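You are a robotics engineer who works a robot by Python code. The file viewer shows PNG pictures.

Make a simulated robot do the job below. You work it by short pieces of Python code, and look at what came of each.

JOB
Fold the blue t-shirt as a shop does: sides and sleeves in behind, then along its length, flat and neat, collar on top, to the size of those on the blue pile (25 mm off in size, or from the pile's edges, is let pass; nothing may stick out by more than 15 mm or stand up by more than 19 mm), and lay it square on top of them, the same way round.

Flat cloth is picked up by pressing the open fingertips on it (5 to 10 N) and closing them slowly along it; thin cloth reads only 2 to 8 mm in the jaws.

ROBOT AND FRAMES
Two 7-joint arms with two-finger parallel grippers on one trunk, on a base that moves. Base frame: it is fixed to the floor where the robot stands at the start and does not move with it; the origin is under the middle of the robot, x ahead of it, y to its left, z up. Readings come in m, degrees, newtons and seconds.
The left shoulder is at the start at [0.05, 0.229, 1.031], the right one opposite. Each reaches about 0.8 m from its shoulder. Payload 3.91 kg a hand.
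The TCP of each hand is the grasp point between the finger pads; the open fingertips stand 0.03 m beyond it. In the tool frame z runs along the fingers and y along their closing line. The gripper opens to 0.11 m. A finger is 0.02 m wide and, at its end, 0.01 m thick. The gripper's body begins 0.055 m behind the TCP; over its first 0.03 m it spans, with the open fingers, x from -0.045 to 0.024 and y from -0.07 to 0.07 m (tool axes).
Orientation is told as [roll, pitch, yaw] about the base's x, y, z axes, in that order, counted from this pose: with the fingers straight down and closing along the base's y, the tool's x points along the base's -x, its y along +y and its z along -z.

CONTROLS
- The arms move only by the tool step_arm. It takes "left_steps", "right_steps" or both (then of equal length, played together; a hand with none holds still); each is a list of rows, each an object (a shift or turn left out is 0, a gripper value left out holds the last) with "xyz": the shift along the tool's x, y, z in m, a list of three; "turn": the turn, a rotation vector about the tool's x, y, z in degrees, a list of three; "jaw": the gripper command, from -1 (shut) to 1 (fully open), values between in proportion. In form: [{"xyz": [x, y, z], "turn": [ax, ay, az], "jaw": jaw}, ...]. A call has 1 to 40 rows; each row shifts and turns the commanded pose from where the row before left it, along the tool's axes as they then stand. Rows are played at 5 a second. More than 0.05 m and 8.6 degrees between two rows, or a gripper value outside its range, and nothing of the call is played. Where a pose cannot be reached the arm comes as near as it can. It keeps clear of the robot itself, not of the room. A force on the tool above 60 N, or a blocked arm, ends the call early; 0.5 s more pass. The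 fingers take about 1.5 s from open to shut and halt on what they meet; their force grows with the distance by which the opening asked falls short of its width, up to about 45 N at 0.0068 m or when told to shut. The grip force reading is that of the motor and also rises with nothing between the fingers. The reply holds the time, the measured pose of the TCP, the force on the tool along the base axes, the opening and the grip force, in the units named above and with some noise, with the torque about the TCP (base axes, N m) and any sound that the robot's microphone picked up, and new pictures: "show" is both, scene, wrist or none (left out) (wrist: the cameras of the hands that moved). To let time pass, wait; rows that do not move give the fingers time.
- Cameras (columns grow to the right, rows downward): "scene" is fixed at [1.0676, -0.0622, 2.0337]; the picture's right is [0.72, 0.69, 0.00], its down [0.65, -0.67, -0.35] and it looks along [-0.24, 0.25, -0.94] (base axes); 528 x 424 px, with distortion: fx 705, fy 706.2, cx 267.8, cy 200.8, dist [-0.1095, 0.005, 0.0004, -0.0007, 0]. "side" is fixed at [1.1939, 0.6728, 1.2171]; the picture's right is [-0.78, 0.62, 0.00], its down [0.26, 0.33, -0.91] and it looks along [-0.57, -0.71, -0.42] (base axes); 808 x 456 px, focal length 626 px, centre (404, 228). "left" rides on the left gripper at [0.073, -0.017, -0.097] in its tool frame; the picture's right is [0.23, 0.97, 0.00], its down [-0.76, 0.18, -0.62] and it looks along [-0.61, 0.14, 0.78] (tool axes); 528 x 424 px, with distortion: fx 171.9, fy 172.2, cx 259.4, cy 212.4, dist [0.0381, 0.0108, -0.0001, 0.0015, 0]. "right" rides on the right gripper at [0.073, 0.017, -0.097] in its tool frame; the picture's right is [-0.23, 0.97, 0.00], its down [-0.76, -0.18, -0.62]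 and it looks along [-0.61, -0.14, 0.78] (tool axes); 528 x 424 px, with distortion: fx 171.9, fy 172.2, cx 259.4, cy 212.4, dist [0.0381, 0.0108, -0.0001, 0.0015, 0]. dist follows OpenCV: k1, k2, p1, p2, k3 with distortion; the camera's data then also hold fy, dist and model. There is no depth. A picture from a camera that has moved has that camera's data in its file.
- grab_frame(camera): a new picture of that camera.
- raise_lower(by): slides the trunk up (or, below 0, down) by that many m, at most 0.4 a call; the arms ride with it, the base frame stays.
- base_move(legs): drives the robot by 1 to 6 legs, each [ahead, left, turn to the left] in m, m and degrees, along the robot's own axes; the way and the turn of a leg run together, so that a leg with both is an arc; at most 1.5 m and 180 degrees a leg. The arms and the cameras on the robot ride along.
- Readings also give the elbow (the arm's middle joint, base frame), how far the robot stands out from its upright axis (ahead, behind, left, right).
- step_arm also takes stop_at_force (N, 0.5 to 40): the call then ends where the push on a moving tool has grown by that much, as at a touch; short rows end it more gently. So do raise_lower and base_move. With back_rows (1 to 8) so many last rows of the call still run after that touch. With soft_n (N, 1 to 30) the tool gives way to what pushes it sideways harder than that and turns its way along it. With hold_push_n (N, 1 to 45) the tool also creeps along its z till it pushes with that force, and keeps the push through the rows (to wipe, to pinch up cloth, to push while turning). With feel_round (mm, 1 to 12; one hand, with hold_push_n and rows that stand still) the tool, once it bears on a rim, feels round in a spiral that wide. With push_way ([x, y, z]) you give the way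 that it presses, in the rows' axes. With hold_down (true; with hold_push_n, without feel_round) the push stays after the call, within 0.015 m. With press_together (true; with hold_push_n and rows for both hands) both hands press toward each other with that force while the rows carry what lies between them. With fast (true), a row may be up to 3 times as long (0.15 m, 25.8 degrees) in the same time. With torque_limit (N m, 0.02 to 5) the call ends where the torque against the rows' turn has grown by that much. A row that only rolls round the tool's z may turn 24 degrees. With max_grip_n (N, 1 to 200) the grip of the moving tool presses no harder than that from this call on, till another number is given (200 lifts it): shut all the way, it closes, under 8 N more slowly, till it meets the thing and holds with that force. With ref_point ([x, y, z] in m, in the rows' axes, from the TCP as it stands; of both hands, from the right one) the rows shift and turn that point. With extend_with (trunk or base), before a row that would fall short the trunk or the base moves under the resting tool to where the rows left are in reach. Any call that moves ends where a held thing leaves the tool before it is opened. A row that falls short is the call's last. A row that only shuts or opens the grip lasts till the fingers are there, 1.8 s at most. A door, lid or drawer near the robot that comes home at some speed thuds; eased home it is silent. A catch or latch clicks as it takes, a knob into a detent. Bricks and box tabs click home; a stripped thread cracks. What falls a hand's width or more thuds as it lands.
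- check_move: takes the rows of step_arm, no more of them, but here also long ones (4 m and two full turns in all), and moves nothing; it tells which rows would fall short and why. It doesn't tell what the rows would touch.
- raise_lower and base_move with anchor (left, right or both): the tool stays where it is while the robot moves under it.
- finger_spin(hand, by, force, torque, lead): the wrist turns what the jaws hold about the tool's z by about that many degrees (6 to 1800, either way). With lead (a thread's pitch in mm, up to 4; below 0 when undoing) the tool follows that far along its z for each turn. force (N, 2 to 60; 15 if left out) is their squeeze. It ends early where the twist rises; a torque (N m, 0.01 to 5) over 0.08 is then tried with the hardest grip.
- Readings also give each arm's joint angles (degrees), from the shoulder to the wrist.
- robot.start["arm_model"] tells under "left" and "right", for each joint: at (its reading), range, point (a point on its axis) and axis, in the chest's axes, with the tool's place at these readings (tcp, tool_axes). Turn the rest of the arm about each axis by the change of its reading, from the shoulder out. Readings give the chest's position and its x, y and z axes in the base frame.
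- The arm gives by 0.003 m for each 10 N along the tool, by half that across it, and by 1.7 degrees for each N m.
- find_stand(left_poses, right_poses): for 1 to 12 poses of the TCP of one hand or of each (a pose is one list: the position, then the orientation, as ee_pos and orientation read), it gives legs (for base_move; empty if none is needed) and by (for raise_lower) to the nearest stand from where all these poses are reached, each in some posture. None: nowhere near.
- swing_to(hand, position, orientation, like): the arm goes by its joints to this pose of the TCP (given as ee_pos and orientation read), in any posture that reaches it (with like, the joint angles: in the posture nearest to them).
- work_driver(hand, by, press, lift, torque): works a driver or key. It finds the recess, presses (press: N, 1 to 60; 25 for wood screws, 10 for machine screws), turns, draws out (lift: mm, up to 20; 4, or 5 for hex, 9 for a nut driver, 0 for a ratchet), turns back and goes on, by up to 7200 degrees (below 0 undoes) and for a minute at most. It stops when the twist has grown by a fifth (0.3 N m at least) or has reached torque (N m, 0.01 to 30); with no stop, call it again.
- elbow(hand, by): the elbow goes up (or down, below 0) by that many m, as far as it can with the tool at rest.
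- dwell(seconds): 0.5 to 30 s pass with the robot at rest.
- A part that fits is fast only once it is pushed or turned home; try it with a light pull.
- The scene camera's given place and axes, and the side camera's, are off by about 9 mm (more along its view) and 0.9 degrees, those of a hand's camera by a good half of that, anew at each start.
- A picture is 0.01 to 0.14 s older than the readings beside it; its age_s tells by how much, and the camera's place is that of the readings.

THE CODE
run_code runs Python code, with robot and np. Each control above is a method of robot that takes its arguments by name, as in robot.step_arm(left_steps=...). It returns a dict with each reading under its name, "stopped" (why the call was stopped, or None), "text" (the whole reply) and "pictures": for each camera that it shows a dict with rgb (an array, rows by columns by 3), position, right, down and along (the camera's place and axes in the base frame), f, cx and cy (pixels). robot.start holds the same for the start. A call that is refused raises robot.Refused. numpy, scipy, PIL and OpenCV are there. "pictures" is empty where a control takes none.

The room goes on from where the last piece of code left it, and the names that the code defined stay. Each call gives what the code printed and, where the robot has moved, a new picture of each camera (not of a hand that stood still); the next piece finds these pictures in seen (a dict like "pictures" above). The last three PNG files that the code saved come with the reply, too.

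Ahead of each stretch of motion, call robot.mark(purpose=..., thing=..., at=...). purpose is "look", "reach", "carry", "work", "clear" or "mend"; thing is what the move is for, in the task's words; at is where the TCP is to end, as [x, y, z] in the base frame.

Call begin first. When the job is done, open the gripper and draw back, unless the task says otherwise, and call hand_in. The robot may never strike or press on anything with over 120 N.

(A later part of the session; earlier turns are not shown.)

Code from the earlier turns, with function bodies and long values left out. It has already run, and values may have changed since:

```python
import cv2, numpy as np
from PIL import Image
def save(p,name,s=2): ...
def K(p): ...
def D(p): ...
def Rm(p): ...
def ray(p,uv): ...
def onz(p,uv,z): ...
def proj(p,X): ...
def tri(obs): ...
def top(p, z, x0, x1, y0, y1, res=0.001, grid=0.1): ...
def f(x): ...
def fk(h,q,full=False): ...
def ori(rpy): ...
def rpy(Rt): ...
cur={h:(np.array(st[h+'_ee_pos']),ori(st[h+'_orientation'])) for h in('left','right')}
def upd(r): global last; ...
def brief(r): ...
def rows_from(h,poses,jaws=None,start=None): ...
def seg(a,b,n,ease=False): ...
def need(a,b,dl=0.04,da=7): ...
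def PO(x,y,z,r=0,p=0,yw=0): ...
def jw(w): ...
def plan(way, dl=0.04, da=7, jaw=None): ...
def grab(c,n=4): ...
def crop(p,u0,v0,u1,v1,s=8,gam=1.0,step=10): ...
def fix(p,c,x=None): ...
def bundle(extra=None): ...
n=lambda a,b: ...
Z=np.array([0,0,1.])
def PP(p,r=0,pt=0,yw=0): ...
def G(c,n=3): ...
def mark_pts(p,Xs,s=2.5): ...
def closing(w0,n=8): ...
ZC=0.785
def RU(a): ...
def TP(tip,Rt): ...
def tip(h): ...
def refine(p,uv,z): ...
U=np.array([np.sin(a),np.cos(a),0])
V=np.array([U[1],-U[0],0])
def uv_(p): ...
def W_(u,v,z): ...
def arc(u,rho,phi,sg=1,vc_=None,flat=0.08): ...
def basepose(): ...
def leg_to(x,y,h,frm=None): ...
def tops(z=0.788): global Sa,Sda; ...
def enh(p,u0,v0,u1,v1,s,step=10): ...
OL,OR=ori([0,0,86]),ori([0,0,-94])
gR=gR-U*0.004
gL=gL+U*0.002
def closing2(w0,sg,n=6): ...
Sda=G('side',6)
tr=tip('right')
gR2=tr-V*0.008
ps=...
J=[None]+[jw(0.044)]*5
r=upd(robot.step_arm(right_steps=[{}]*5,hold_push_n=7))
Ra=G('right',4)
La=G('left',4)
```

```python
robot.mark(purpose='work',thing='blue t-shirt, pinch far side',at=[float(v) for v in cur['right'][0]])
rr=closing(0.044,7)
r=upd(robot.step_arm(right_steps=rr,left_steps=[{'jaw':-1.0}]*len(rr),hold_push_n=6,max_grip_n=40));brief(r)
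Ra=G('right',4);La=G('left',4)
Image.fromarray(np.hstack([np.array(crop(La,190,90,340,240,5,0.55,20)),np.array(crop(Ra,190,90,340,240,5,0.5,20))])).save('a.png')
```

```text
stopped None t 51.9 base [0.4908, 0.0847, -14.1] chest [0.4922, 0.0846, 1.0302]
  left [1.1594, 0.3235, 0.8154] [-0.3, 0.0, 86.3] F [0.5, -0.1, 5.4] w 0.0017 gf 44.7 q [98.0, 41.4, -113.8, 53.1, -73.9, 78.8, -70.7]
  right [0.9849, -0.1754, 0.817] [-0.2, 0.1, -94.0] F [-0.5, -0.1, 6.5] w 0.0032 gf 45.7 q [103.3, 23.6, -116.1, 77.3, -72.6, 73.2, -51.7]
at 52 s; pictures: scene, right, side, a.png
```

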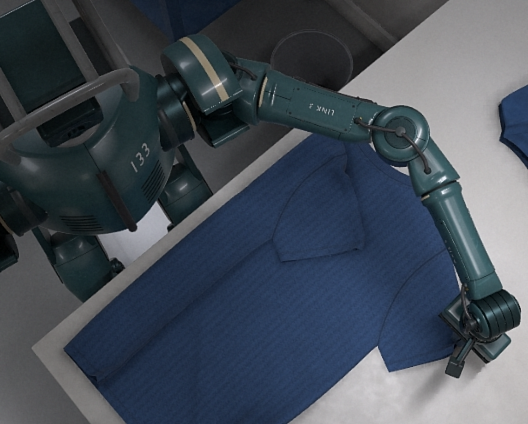

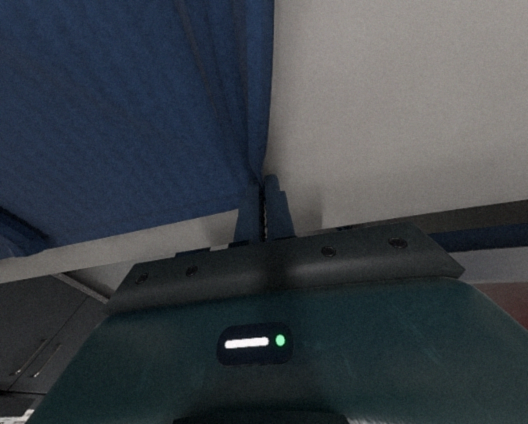

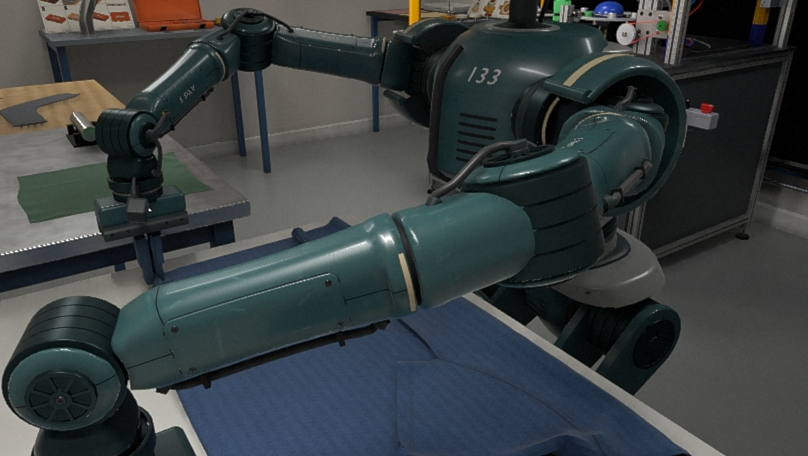

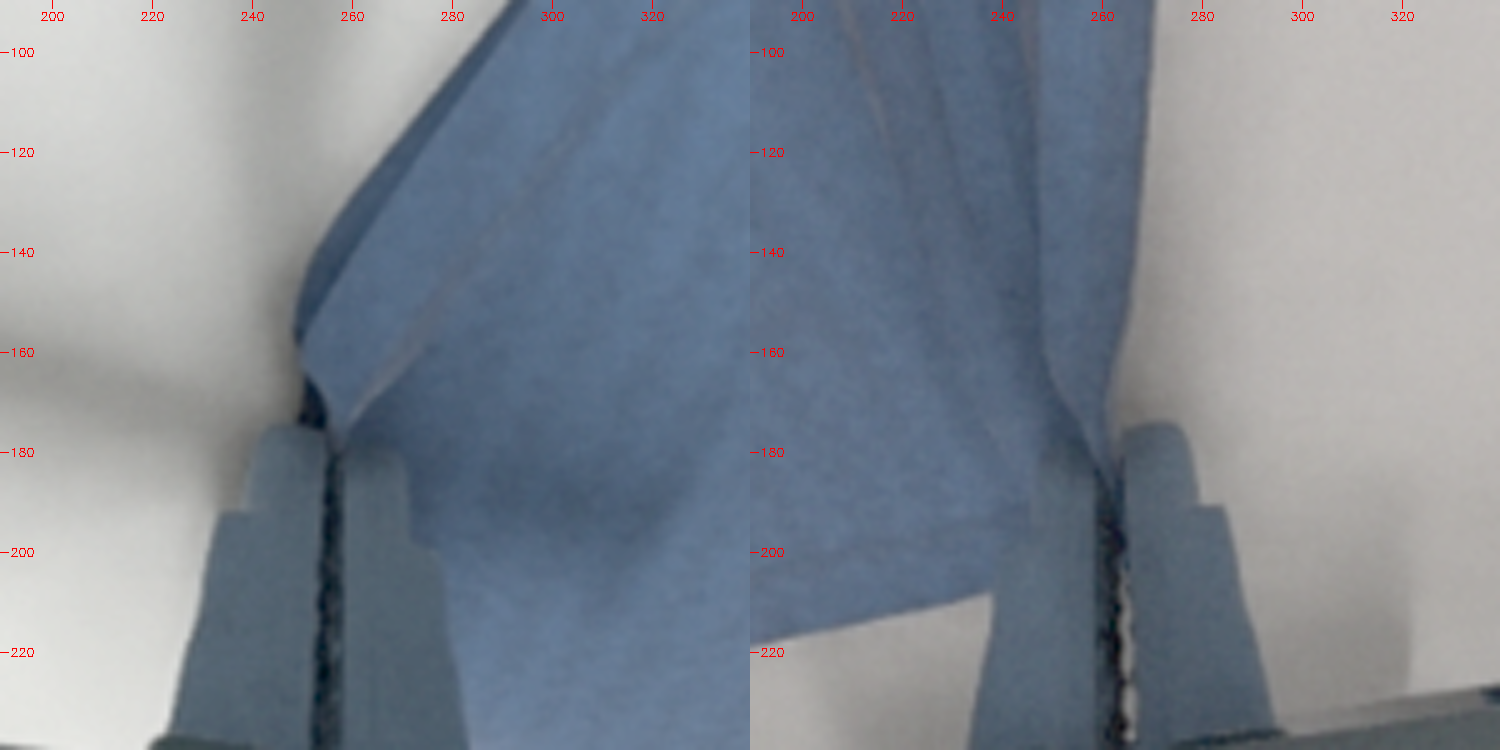

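```python
Sa=G('scene',6)
def near_edge(p,z=0.788,us=np.arange(-0.66,-0.03,0.06)):
    out=[]
    for u in us:
        vs=np.arange(-0.16,-0.09,0.0005);px=proj(p,np.array([W_(u,v,z) for v in vs])).astype(np.float32)
        c=cv2.remap(p['rgb'],px[None,:,0],px[None,:,1],cv2.INTER_LINEAR)[0].astype(float);b=(c[:,2]-c[:,0])/(c.sum(1)+1)
        i=np.argmax(b>0.1);out.append((round(u,2),round(vs[i],4)))
    return out
print([(float(a),float(b)) for a,b in near_edge(Sa)])
print('pitF',uv_(onz(Sa,(378.5,345),0.7835)),'L',uv_(tip('left')),'R',uv_(tip('right')))
uL,vL,_=uv_(tip('left'));uR,vR,_=uv_(tip('right'))
vcL,vcR=0.155,0.157
rhoL,rhoR=vL-vcL,vR-vcR+0.004
psL=[];psR=[]
for phi in [3,9,17,26,35,44,53,62,71,80,89,98,106]:
    t=phi/106
    psL.append(TP(arc(uL,rhoL,phi,-1,vcL,0.07),RU(-20*t)@OL));psR.append(TP(arc(uR,rhoR-0.004*(1-t),phi+8*(1-t),-1,vcR,0.05),RU(-20*t)@OR))
kw=dict(left_steps=rows_from('left',psL),right_steps=rows_from('right',psR))
c=robot.check_move(**kw)['text'];print(c)
if 'every row' in c:
    robot.mark(purpose='work',thing='blue t-shirt, fold far side',at=[float(v) for v in psL[-1][0]])
    r=upd(robot.step_arm(**kw));brief(r)
```

```text
[(-0.66, -0.118), (-0.6, -0.16), (-0.54, -0.16), (-0.48, -0.126), (-0.42, -0.16), (-0.36, -0.16), (-0.3, -0.127), (-0.24, -0.1255), (-0.18, -0.1255), (-0.12, -0.124), (-0.06, -0.16)]
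pitF [-0.2873  0.2569  0.7835] L [-0.1726  0.3449  0.7854] R [-0.6824  0.2053  0.787 ]
every row is in reach
stopped None t 55.0 base [0.4908, 0.0847, -14.1] chest [0.4933, 0.0846, 1.0301]
  left [0.909, 0.3425, 0.9943] [-19.6, -0.1, 85.7] F [0.0, -0.1, -0.2] w 0.0017 gf 45.6 q [135.4, 85.7, -103.8, 130.6, -82.9, 100.3, -35.9]
  right [0.9128, -0.1698, 0.8637] [19.7, 0.1, -94.2] F [-0.1, 0.4, -0.2] w 0.0032 gf 44.9 q [116.8, 39.5, -119.7, 114.6, -94.4, 61.7, -24.9]
at 55 s; pictures: scene, right, left, side
```

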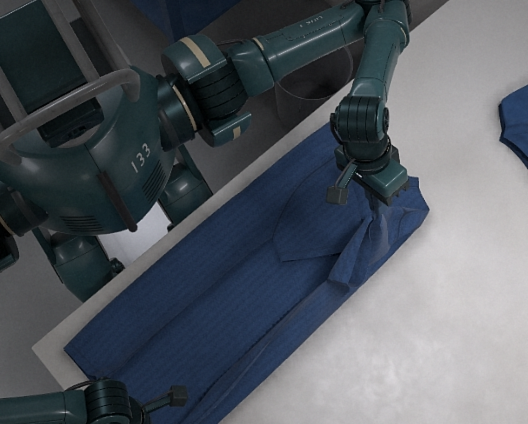

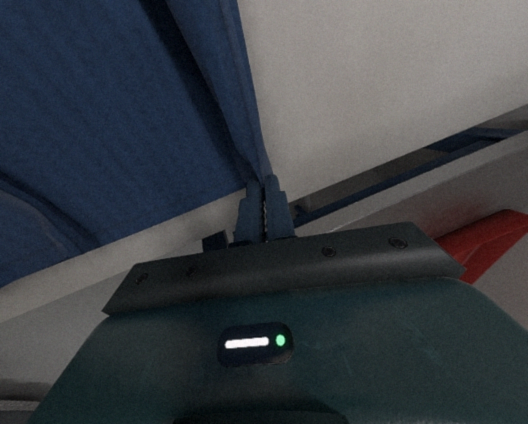

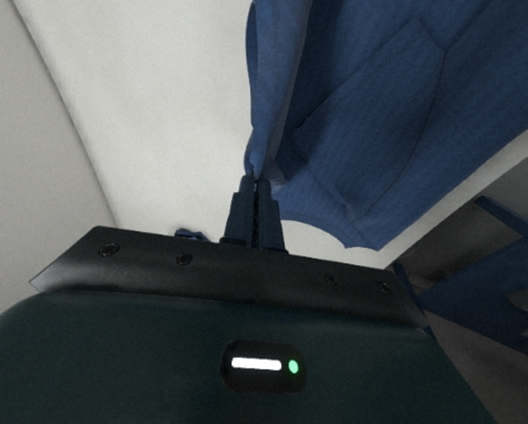

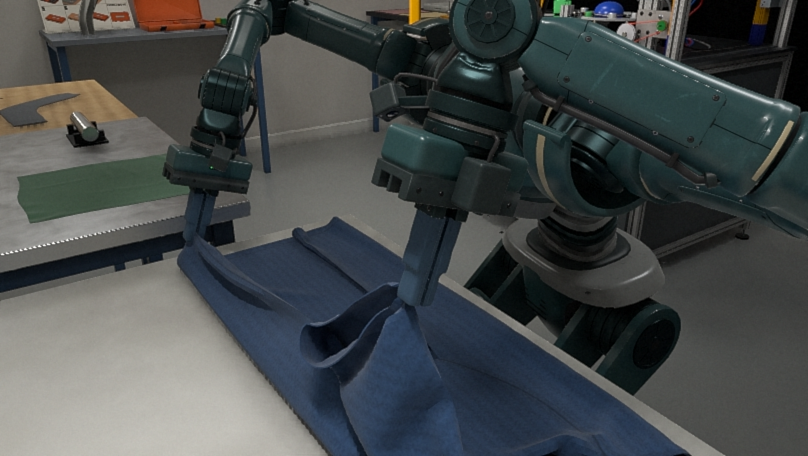

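```python
robot.mark(purpose='work',thing='blue t-shirt, fold far side',at=[float(v) for v in cur['left'][0]])
r=upd(robot.base_move(legs=[leg_to(0.30,0.06,-2)],anchor='both'));brief(r)
psL=[];psR=[]
for phi in np.linspace(114,174,9):
    t=(phi-106)/68
    psL.append(TP(arc(uL,rhoL,phi,-1,vcL,0.03),RU(-20-25*t)@OL));psR.append(TP(arc(uR,rhoR+0.003*t,106+(phi-106)*0.88,-1,vcR,0.0),RU(-20-25*t)@OR))
print(uv_(psL[-1][0]+0.03*psL[-1][1][:,2]),uv_(psR[-1][0]+0.03*psR[-1][1][:,2]))
kw=dict(left_steps=rows_from('left',psL),right_steps=rows_from('right',psR))
c=robot.check_move(**kw)['text'];print(c)
if 'every row' in c:
    robot.mark(purpose='work',thing='blue t-shirt, fold far side',at=[float(v) for v in psL[-1][0]])
    r=upd(robot.step_arm(**kw));brief(r);tops()
```

```text
stopped None t 59.5 base [0.3, 0.0619, -2.4] chest [0.3013, 0.0608, 1.0292]
  left [0.9124, 0.3391, 0.9933] [-19.6, -0.1, 85.4] F [0.1, -0.2, -0.2] w 0.0017 gf 45.3 q [116.6, 43.7, -107.3, 73.8, -80.9, 79.3, -63.7]
  right [0.9135, -0.1731, 0.8641] [19.8, 0.1, -94.6] F [-0.1, 0.3, -0.3] w 0.0032 gf 44.7 q [107.7, 31.1, -117.6, 75.3, -84.5, 62.3, -44.5]
[-0.1726 -0.0336  0.8098] [-0.6824  0.1034  0.8035]
every row is in reach
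stopped None t 61.8 base [0.3, 0.0619, -2.4] chest [0.3011, 0.0606, 1.0293]
  left [0.7604, 0.3507, 0.8307] [-45.0, 0.1, 86.1] F [-0.3, -0.1, 0.1] w 0.0017 gf 44.7 q [103.1, 80.4, -118.7, 132.4, -142.2, 53.5, -19.9]
  right [0.8611, -0.1674, 0.8241] [45.2, 0.1, -94.1] F [0.1, 0.1, 0.0] w 0.0031 gf 44.5 q [105.2, 43.2, -123.0, 107.8, -137.0, 53.5, -0.2]
at 62 s; pictures: scene, right, left, side, a.png, b.png
```

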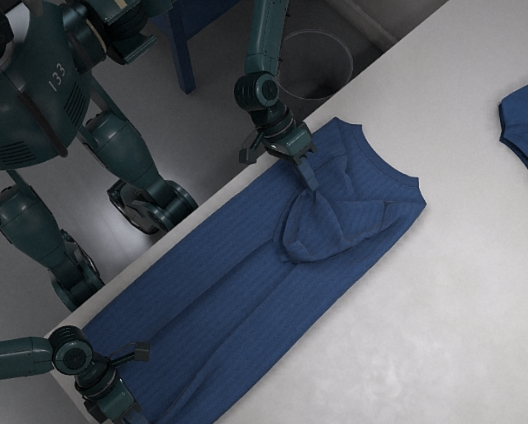

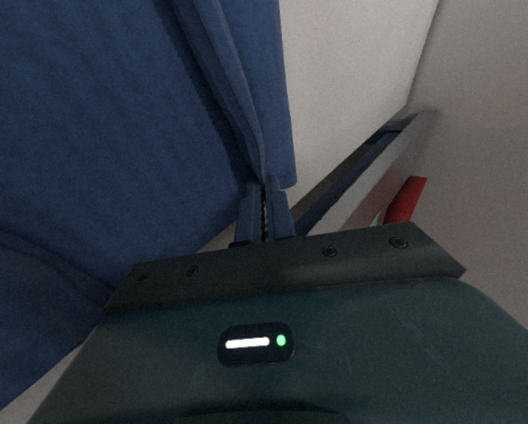

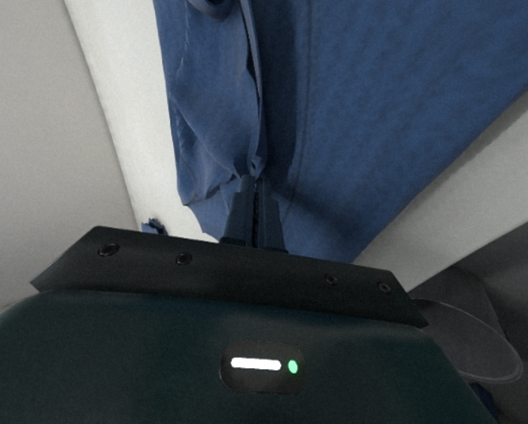

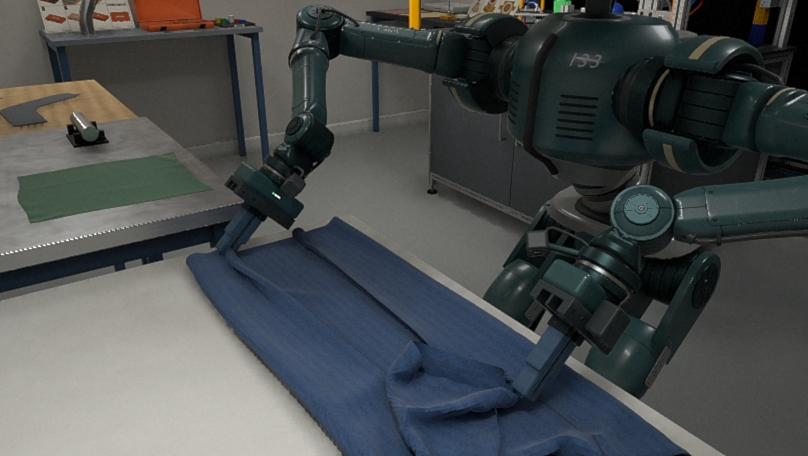

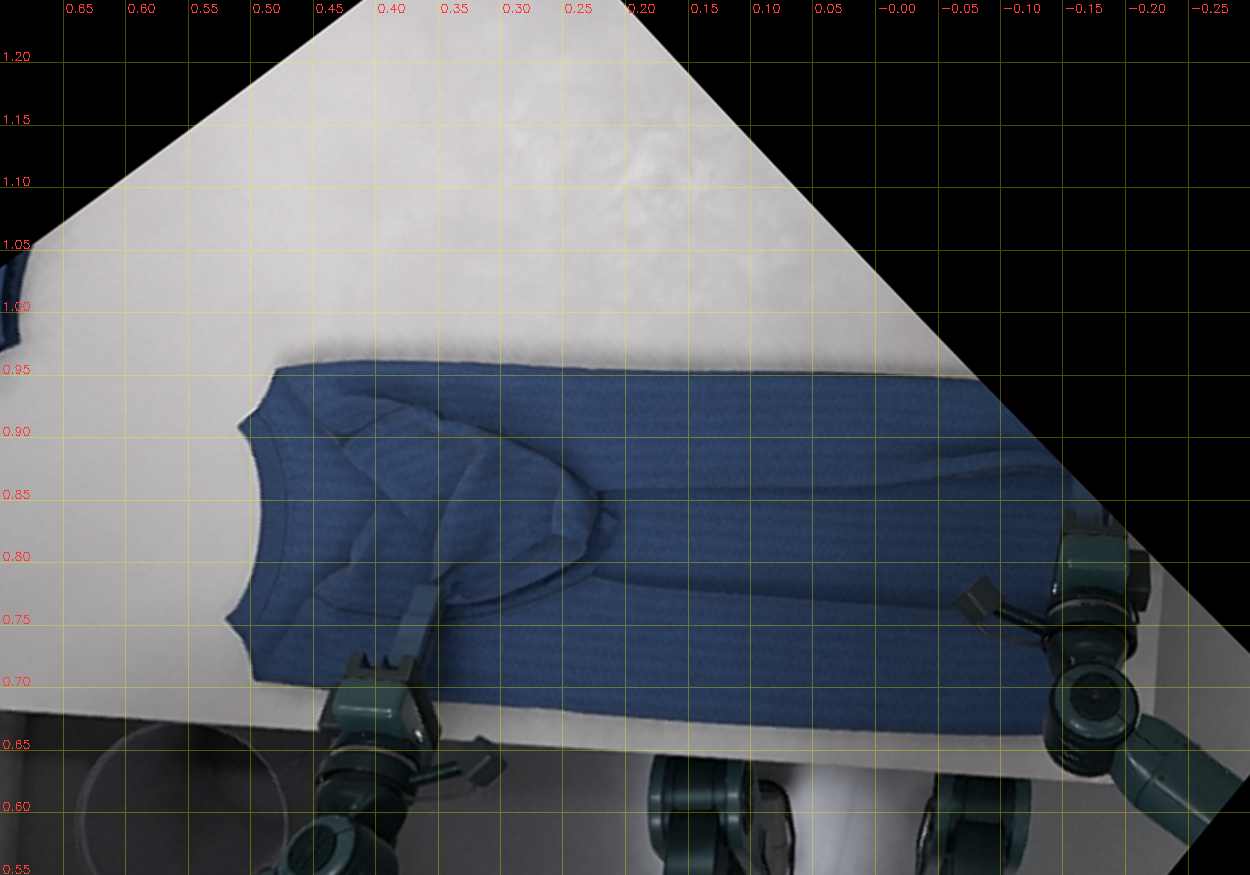

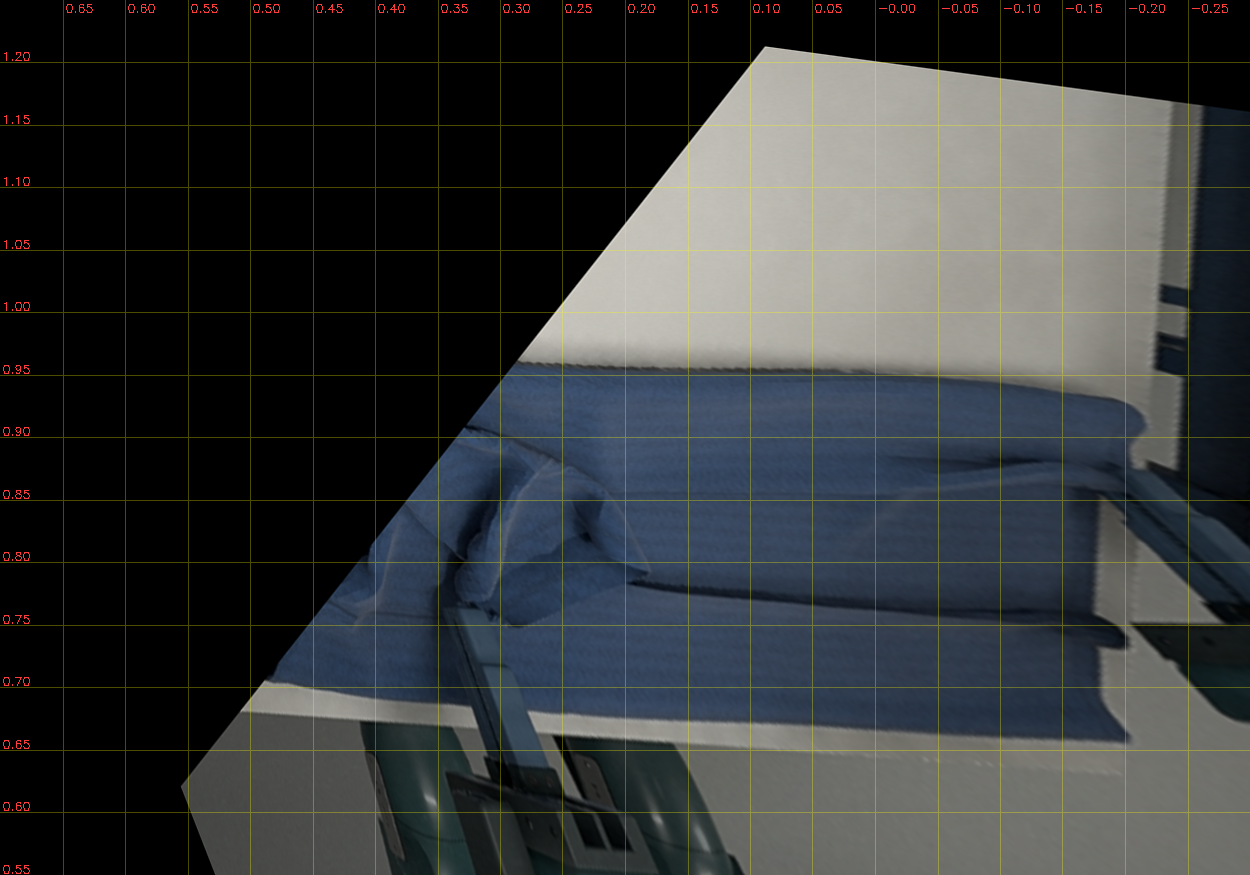

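```python
Sa=G('scene',10);Sda=G('side',8);La=G('left',8)
enh(Sa,265,150,435,280,8).save('a.png');crop(Sda,360,325,620,456,5,0.6,20).save('b.png');crop(La,150,0,330,245,5,0.55,20).save('c.png')
```

```text
at 62 s; pictures: a.png, b.png, c.png
```

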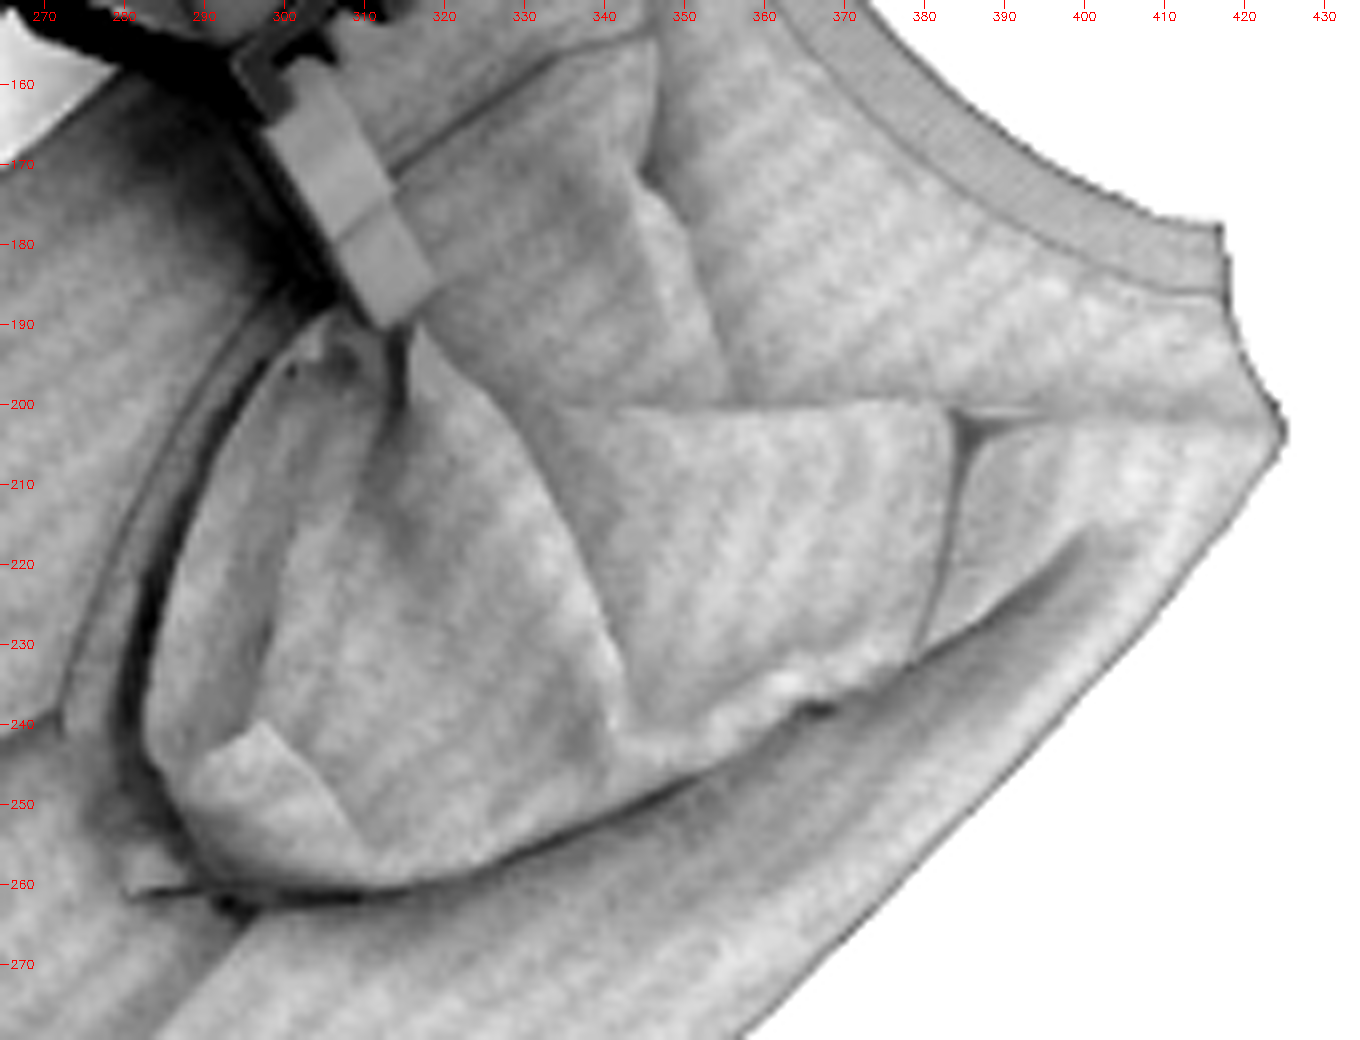

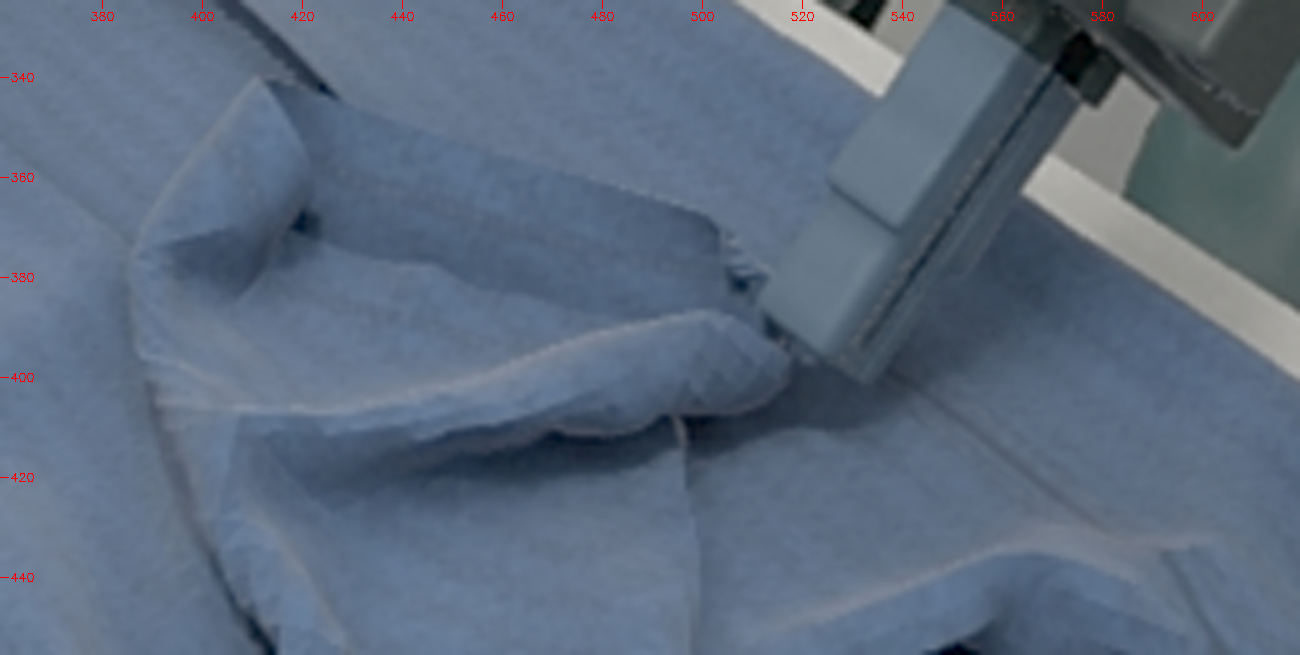

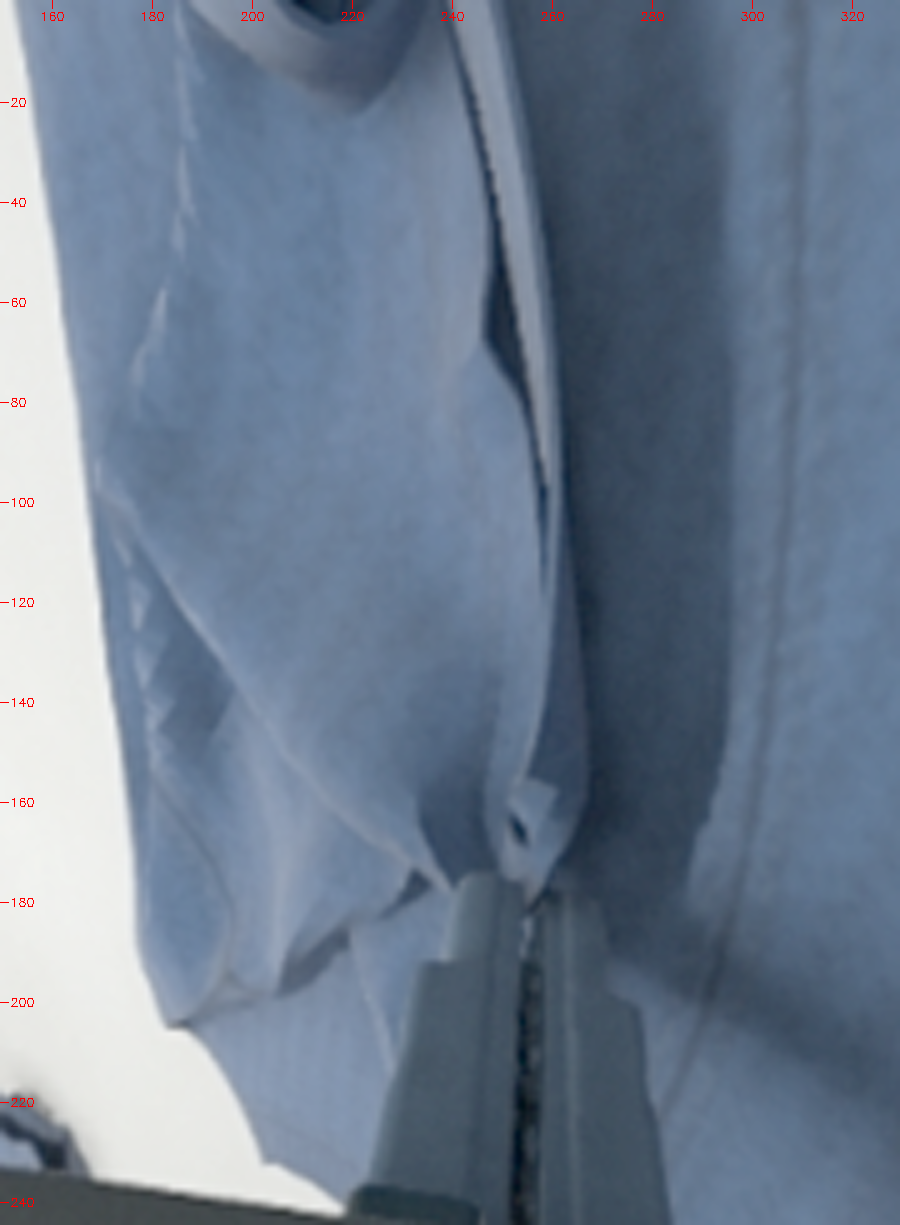

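```python
tl=tip('left');u0,v0,z0=uv_(tl)
psL=[]
for t in np.linspace(1/7,1,7):
    psL.append(TP(W_(u0+0.002*t,v0+(-0.084-v0)*t,z0+0.012*np.sin(np.pi*min(t,0.8))),RU(-45+20*t)@OL))
kw=dict(left_steps=rows_from('left',psL))
c=robot.check_move(**kw)['text'];print(c)
def look_sleeve():
    global Sa,Sda,La
    Sa=G('scene',8);Sda=G('side',6);La=G('left',6)
    Image.fromarray(top(Sa,0.788,0.6,1.05,-0.25,0.6,0.0007,0.05)).save('a.png');crop(Sda,360,325,620,456,5,0.6,20).save('b.png');enh(Sa,255,130,435,280,7).save('c.png')
if 'every row' in c:
    robot.mark(purpose='work',thing='blue t-shirt, draw far sleeve straight',at=[float(v) for v in psL[-1][0]])
    r=upd(robot.step_arm(**kw));brief(r);look_sleeve()
```

```text
every row is in reach
stopped None t 64.2 base [0.3, 0.0619, -2.4] chest [0.3011, 0.0606, 1.0289]
  left [0.7193, 0.3564, 0.8449] [-25.1, -0.1, 85.9] F [0.2, -0.5, 0.0] w 0.0015 gf 44.4 q [114.4, 79.9, -118.8, 131.2, -110.1, 67.8, -36.4]
  right [0.8613, -0.1673, 0.8242] [45.2, 0.0, -94.1] F [-0.3, 0.0, -0.1] w 0.0031 gf 44.9 q [105.3, 43.2, -123.0, 107.8, -136.8, 53.5, -0.4]
at 65 s; pictures: scene, left, side, a.png, b.png, c.png
```

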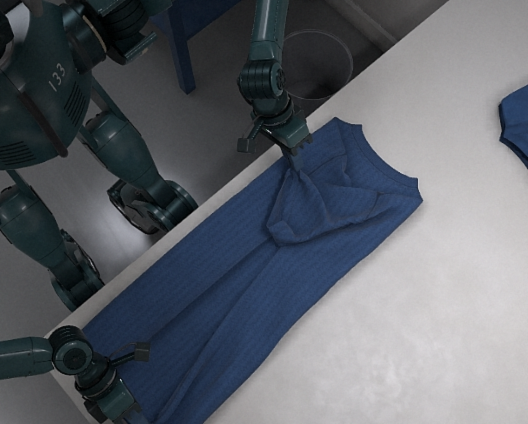

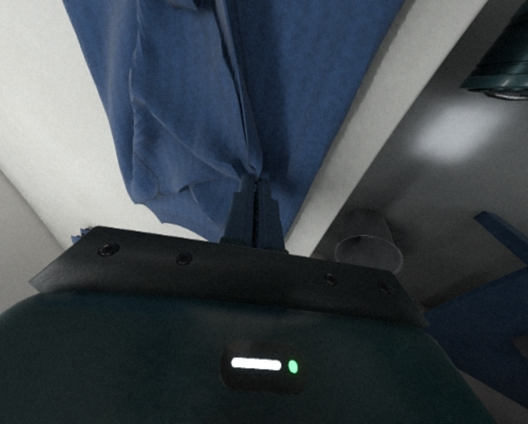

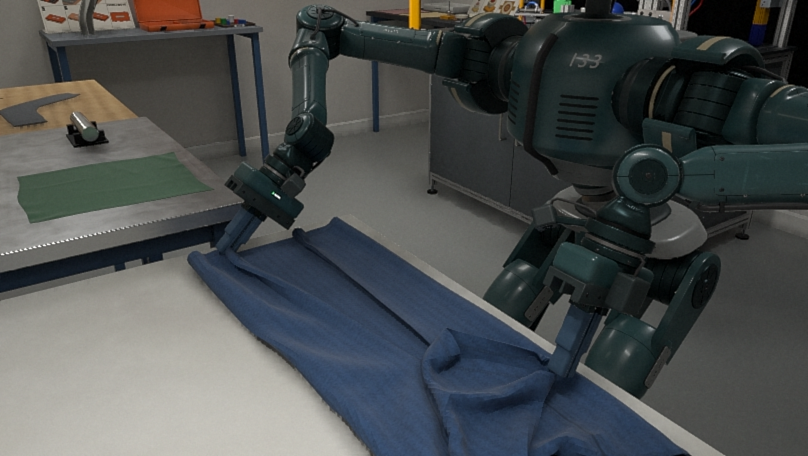

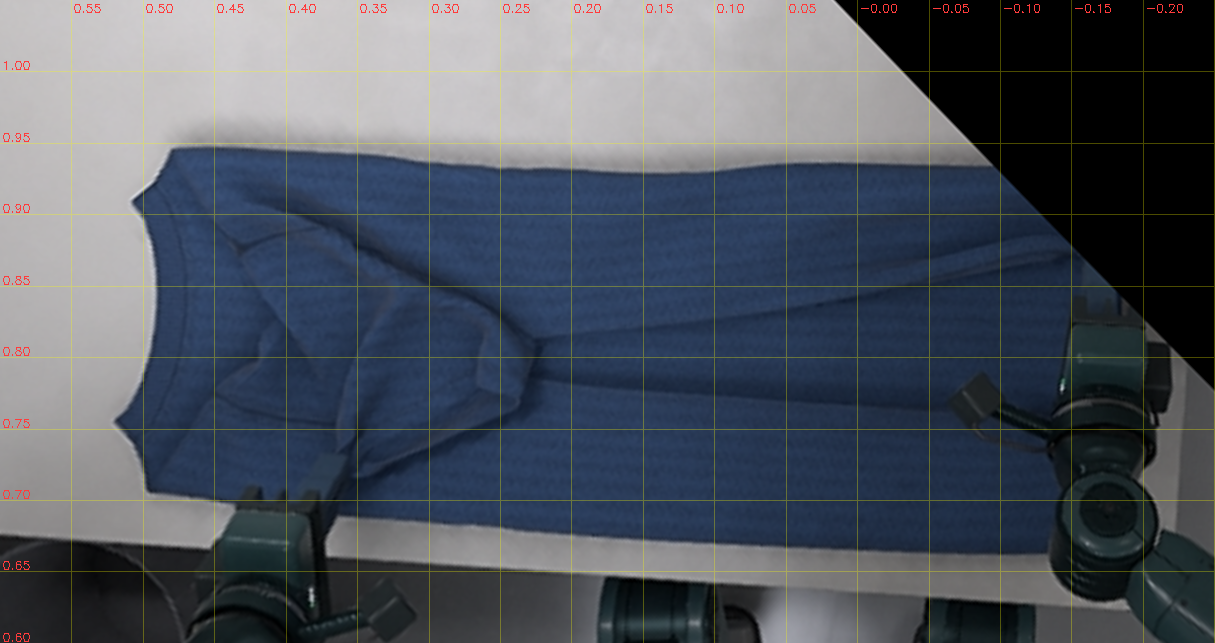

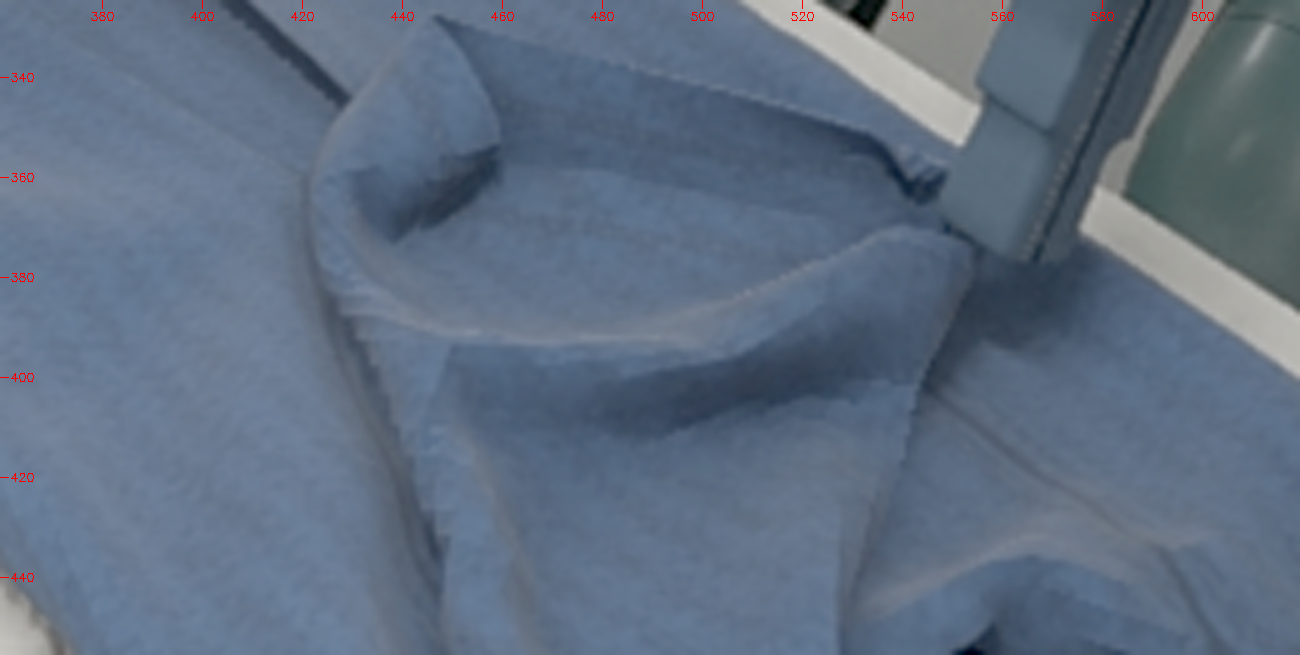

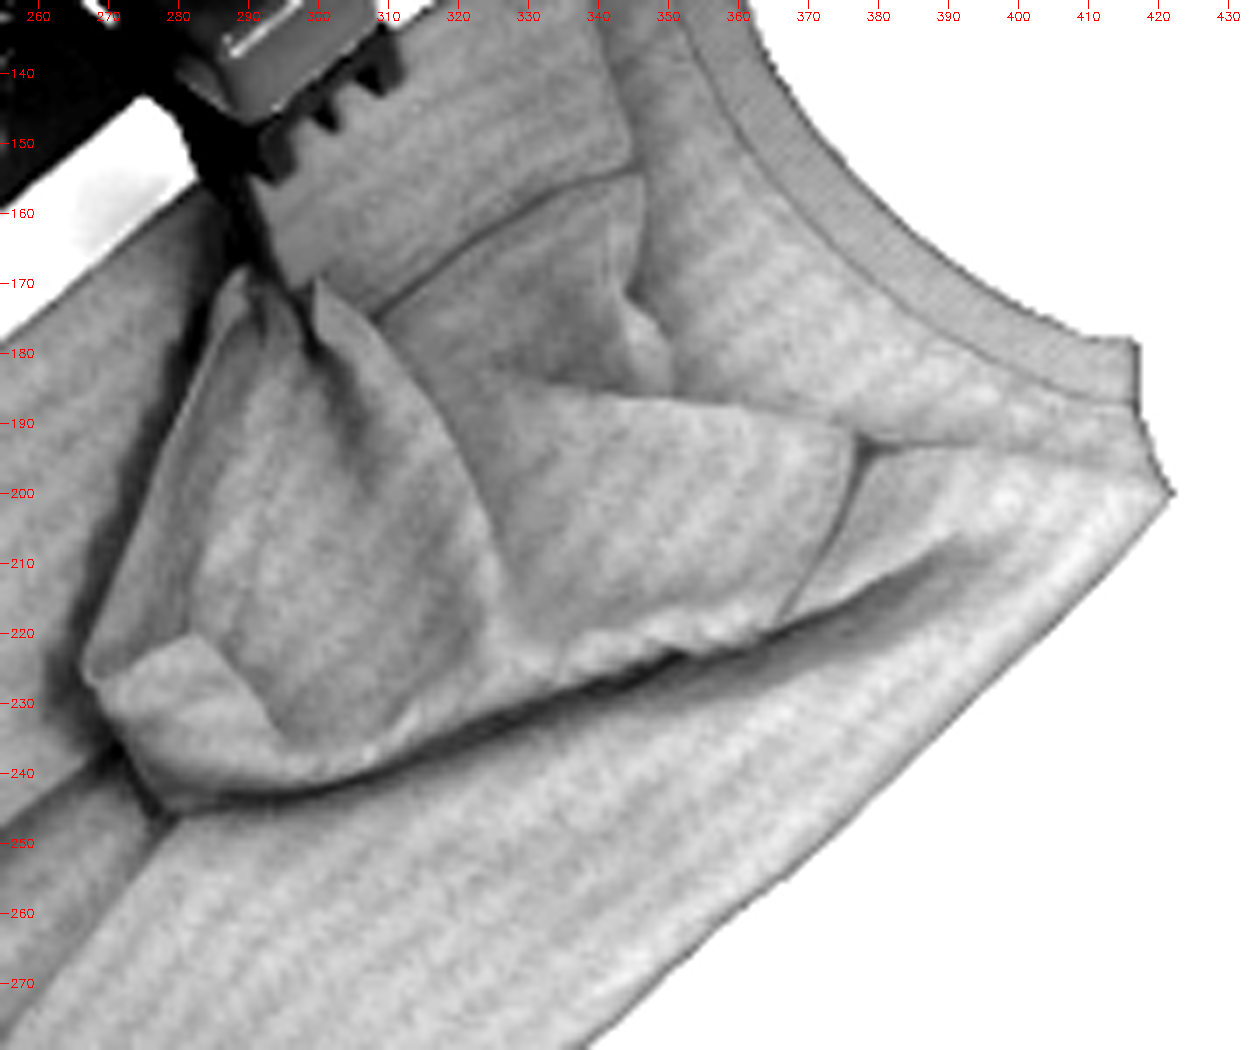

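```python
psL=[];psR=[]
u0,v0,z0=uv_(tip('left'))
up=[(-0.075,0.84),(-0.055,0.875),(-0.025,0.91),(0.015,0.94),(0.06,0.965),(0.105,0.98),(0.145,0.986),(0.165,0.986)]
for i,(v,z) in enumerate(up):
    t=(i+1)/len(up)
    psL.append(TP(W_(u0+0.004*t,v,z),RU(-25+3*t)@OL));psR.append(TP(arc(uR,rhoR+0.003,166-t*62,-1,vcR,0.0),RU(-45+22*t)@OR))
for phi in np.linspace(98,172,10):
    t=(phi-90)/82
    psL.append(TP(arc(u0+0.005,0.192-0.004*t,phi,-1,0.157,0.0),RU(-22-20*t)@OL));psR.append(TP(arc(uR,rhoR+0.003+0.004*t,104+t*62,-1,vcR,0.0),RU(-23-22*t)@OR))
print(uv_(psL[-1][0]+0.03*psL[-1][1][:,2]),uv_(psR[-1][0]+0.03*psR[-1][1][:,2]))
kw=dict(left_steps=rows_from('left',psL),right_steps=rows_from('right',psR))
print(max(np.linalg.norm(x['xyz']) for x in kw['left_steps']))
c=robot.check_move(**kw)['text'];print(c)
if 'every row' in c:
    robot.mark(purpose='mend',thing='blue t-shirt, lay far side again',at=[float(v) for v in psL[-1][0]])
    r=upd(robot.step_arm(**kw));brief(r);look_sleeve()
```

```text
[-0.1654 -0.0292  0.8162] [-0.6824  0.0995  0.8043]
0.05167593738873376
every row is in reach
Traceback (most recent call last):
  File "code37", line 17, in <module>
    r=upd(robot.step_arm(**kw));brief(r);look_sleeve()
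          ~~~~~~~~~~~~~~^^^^^^
Refused: row 4 steps farther than a row can; nothing moved
at 65 s; pictures: scene, side
```

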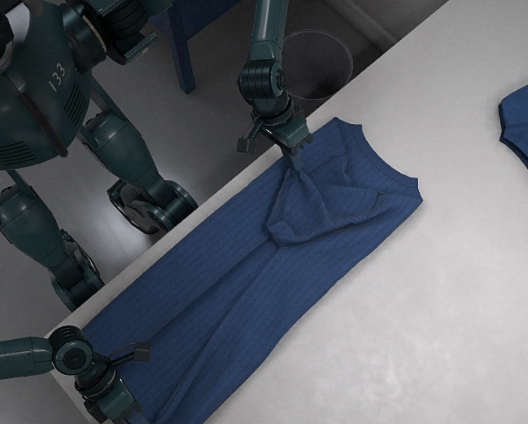

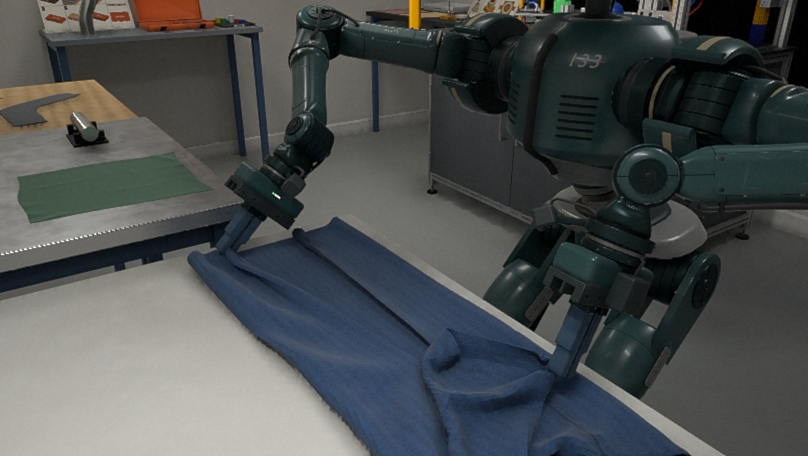

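```python
def dens(ps,dl=0.04,da=7):
    hs=list(ps);out={h:[] for h in hs};a={h:cur[h] for h in hs}
    for i in range(len(ps[hs[0]])):
        m=max(need(a[h],ps[h][i],dl,da) for h in hs)
        for h in hs: out[h]+=seg(a[h],ps[h][i],m);a[h]=ps[h][i]
    return {h+'_steps':rows_from(h,out[h]) for h in hs}
def go(kw,purpose,thing,at,**k):
    c=robot.check_move(**kw)['text']
    if 'every row' not in c: print('NOT MOVED:',c);return None
    robot.mark(purpose=purpose,thing=thing,at=[float(v) for v in at])
    r=upd(robot.step_arm(**kw,**k));brief(r);return r
downL,downR=psL[8:],psR[8:]
pl=[];pr=[]
for t in np.linspace(0.1,1,10):
    phi=174-t*88;rho=0.207-0.010*t;vc_=0.123+0.028*t
    pl.append(TP(arc(u0+0.004*t,rho,phi,-1,vc_,0.02)+Z*0.006*(1-t),RU(-25+3*t)@OL));pr.append(TP(arc(uR,rhoR+0.003,166-t*62,-1,vcR,0.0),RU(-45+22*t)@OR))
r=go(dens({'left':pl,'right':pr},0.048),'mend','blue t-shirt, raise far side again',pl[-1][0])
Sda=G('side',6);La=G('left',6);Sa=G('scene',6)
crop(Sda,220,230,500,456,5,0.6,20).save('a.png');crop(La,170,0,350,245,5,0.55,20).save('b.png')
```

```text
stopped None t 67.0 base [0.2999, 0.0619, -2.4] chest [0.3008, 0.0607, 1.0297]
  left [0.9696, 0.3423, 1.0136] [-22.1, -0.2, 86.2] F [-0.6, -0.2, -0.1] w 0.0015 gf 44.0 q [112.5, 33.6, -103.4, 52.7, -81.3, 79.6, -73.1]
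  right [0.9116, -0.1693, 0.8712] [22.9, -0.2, -93.7] F [-0.2, -0.2, -0.3] w 0.0031 gf 45.1 q [108.0, 32.5, -116.4, 78.9, -89.0, 61.2, -41.6]
at 68 s; pictures: scene, right, left, side, a.png, b.png
```

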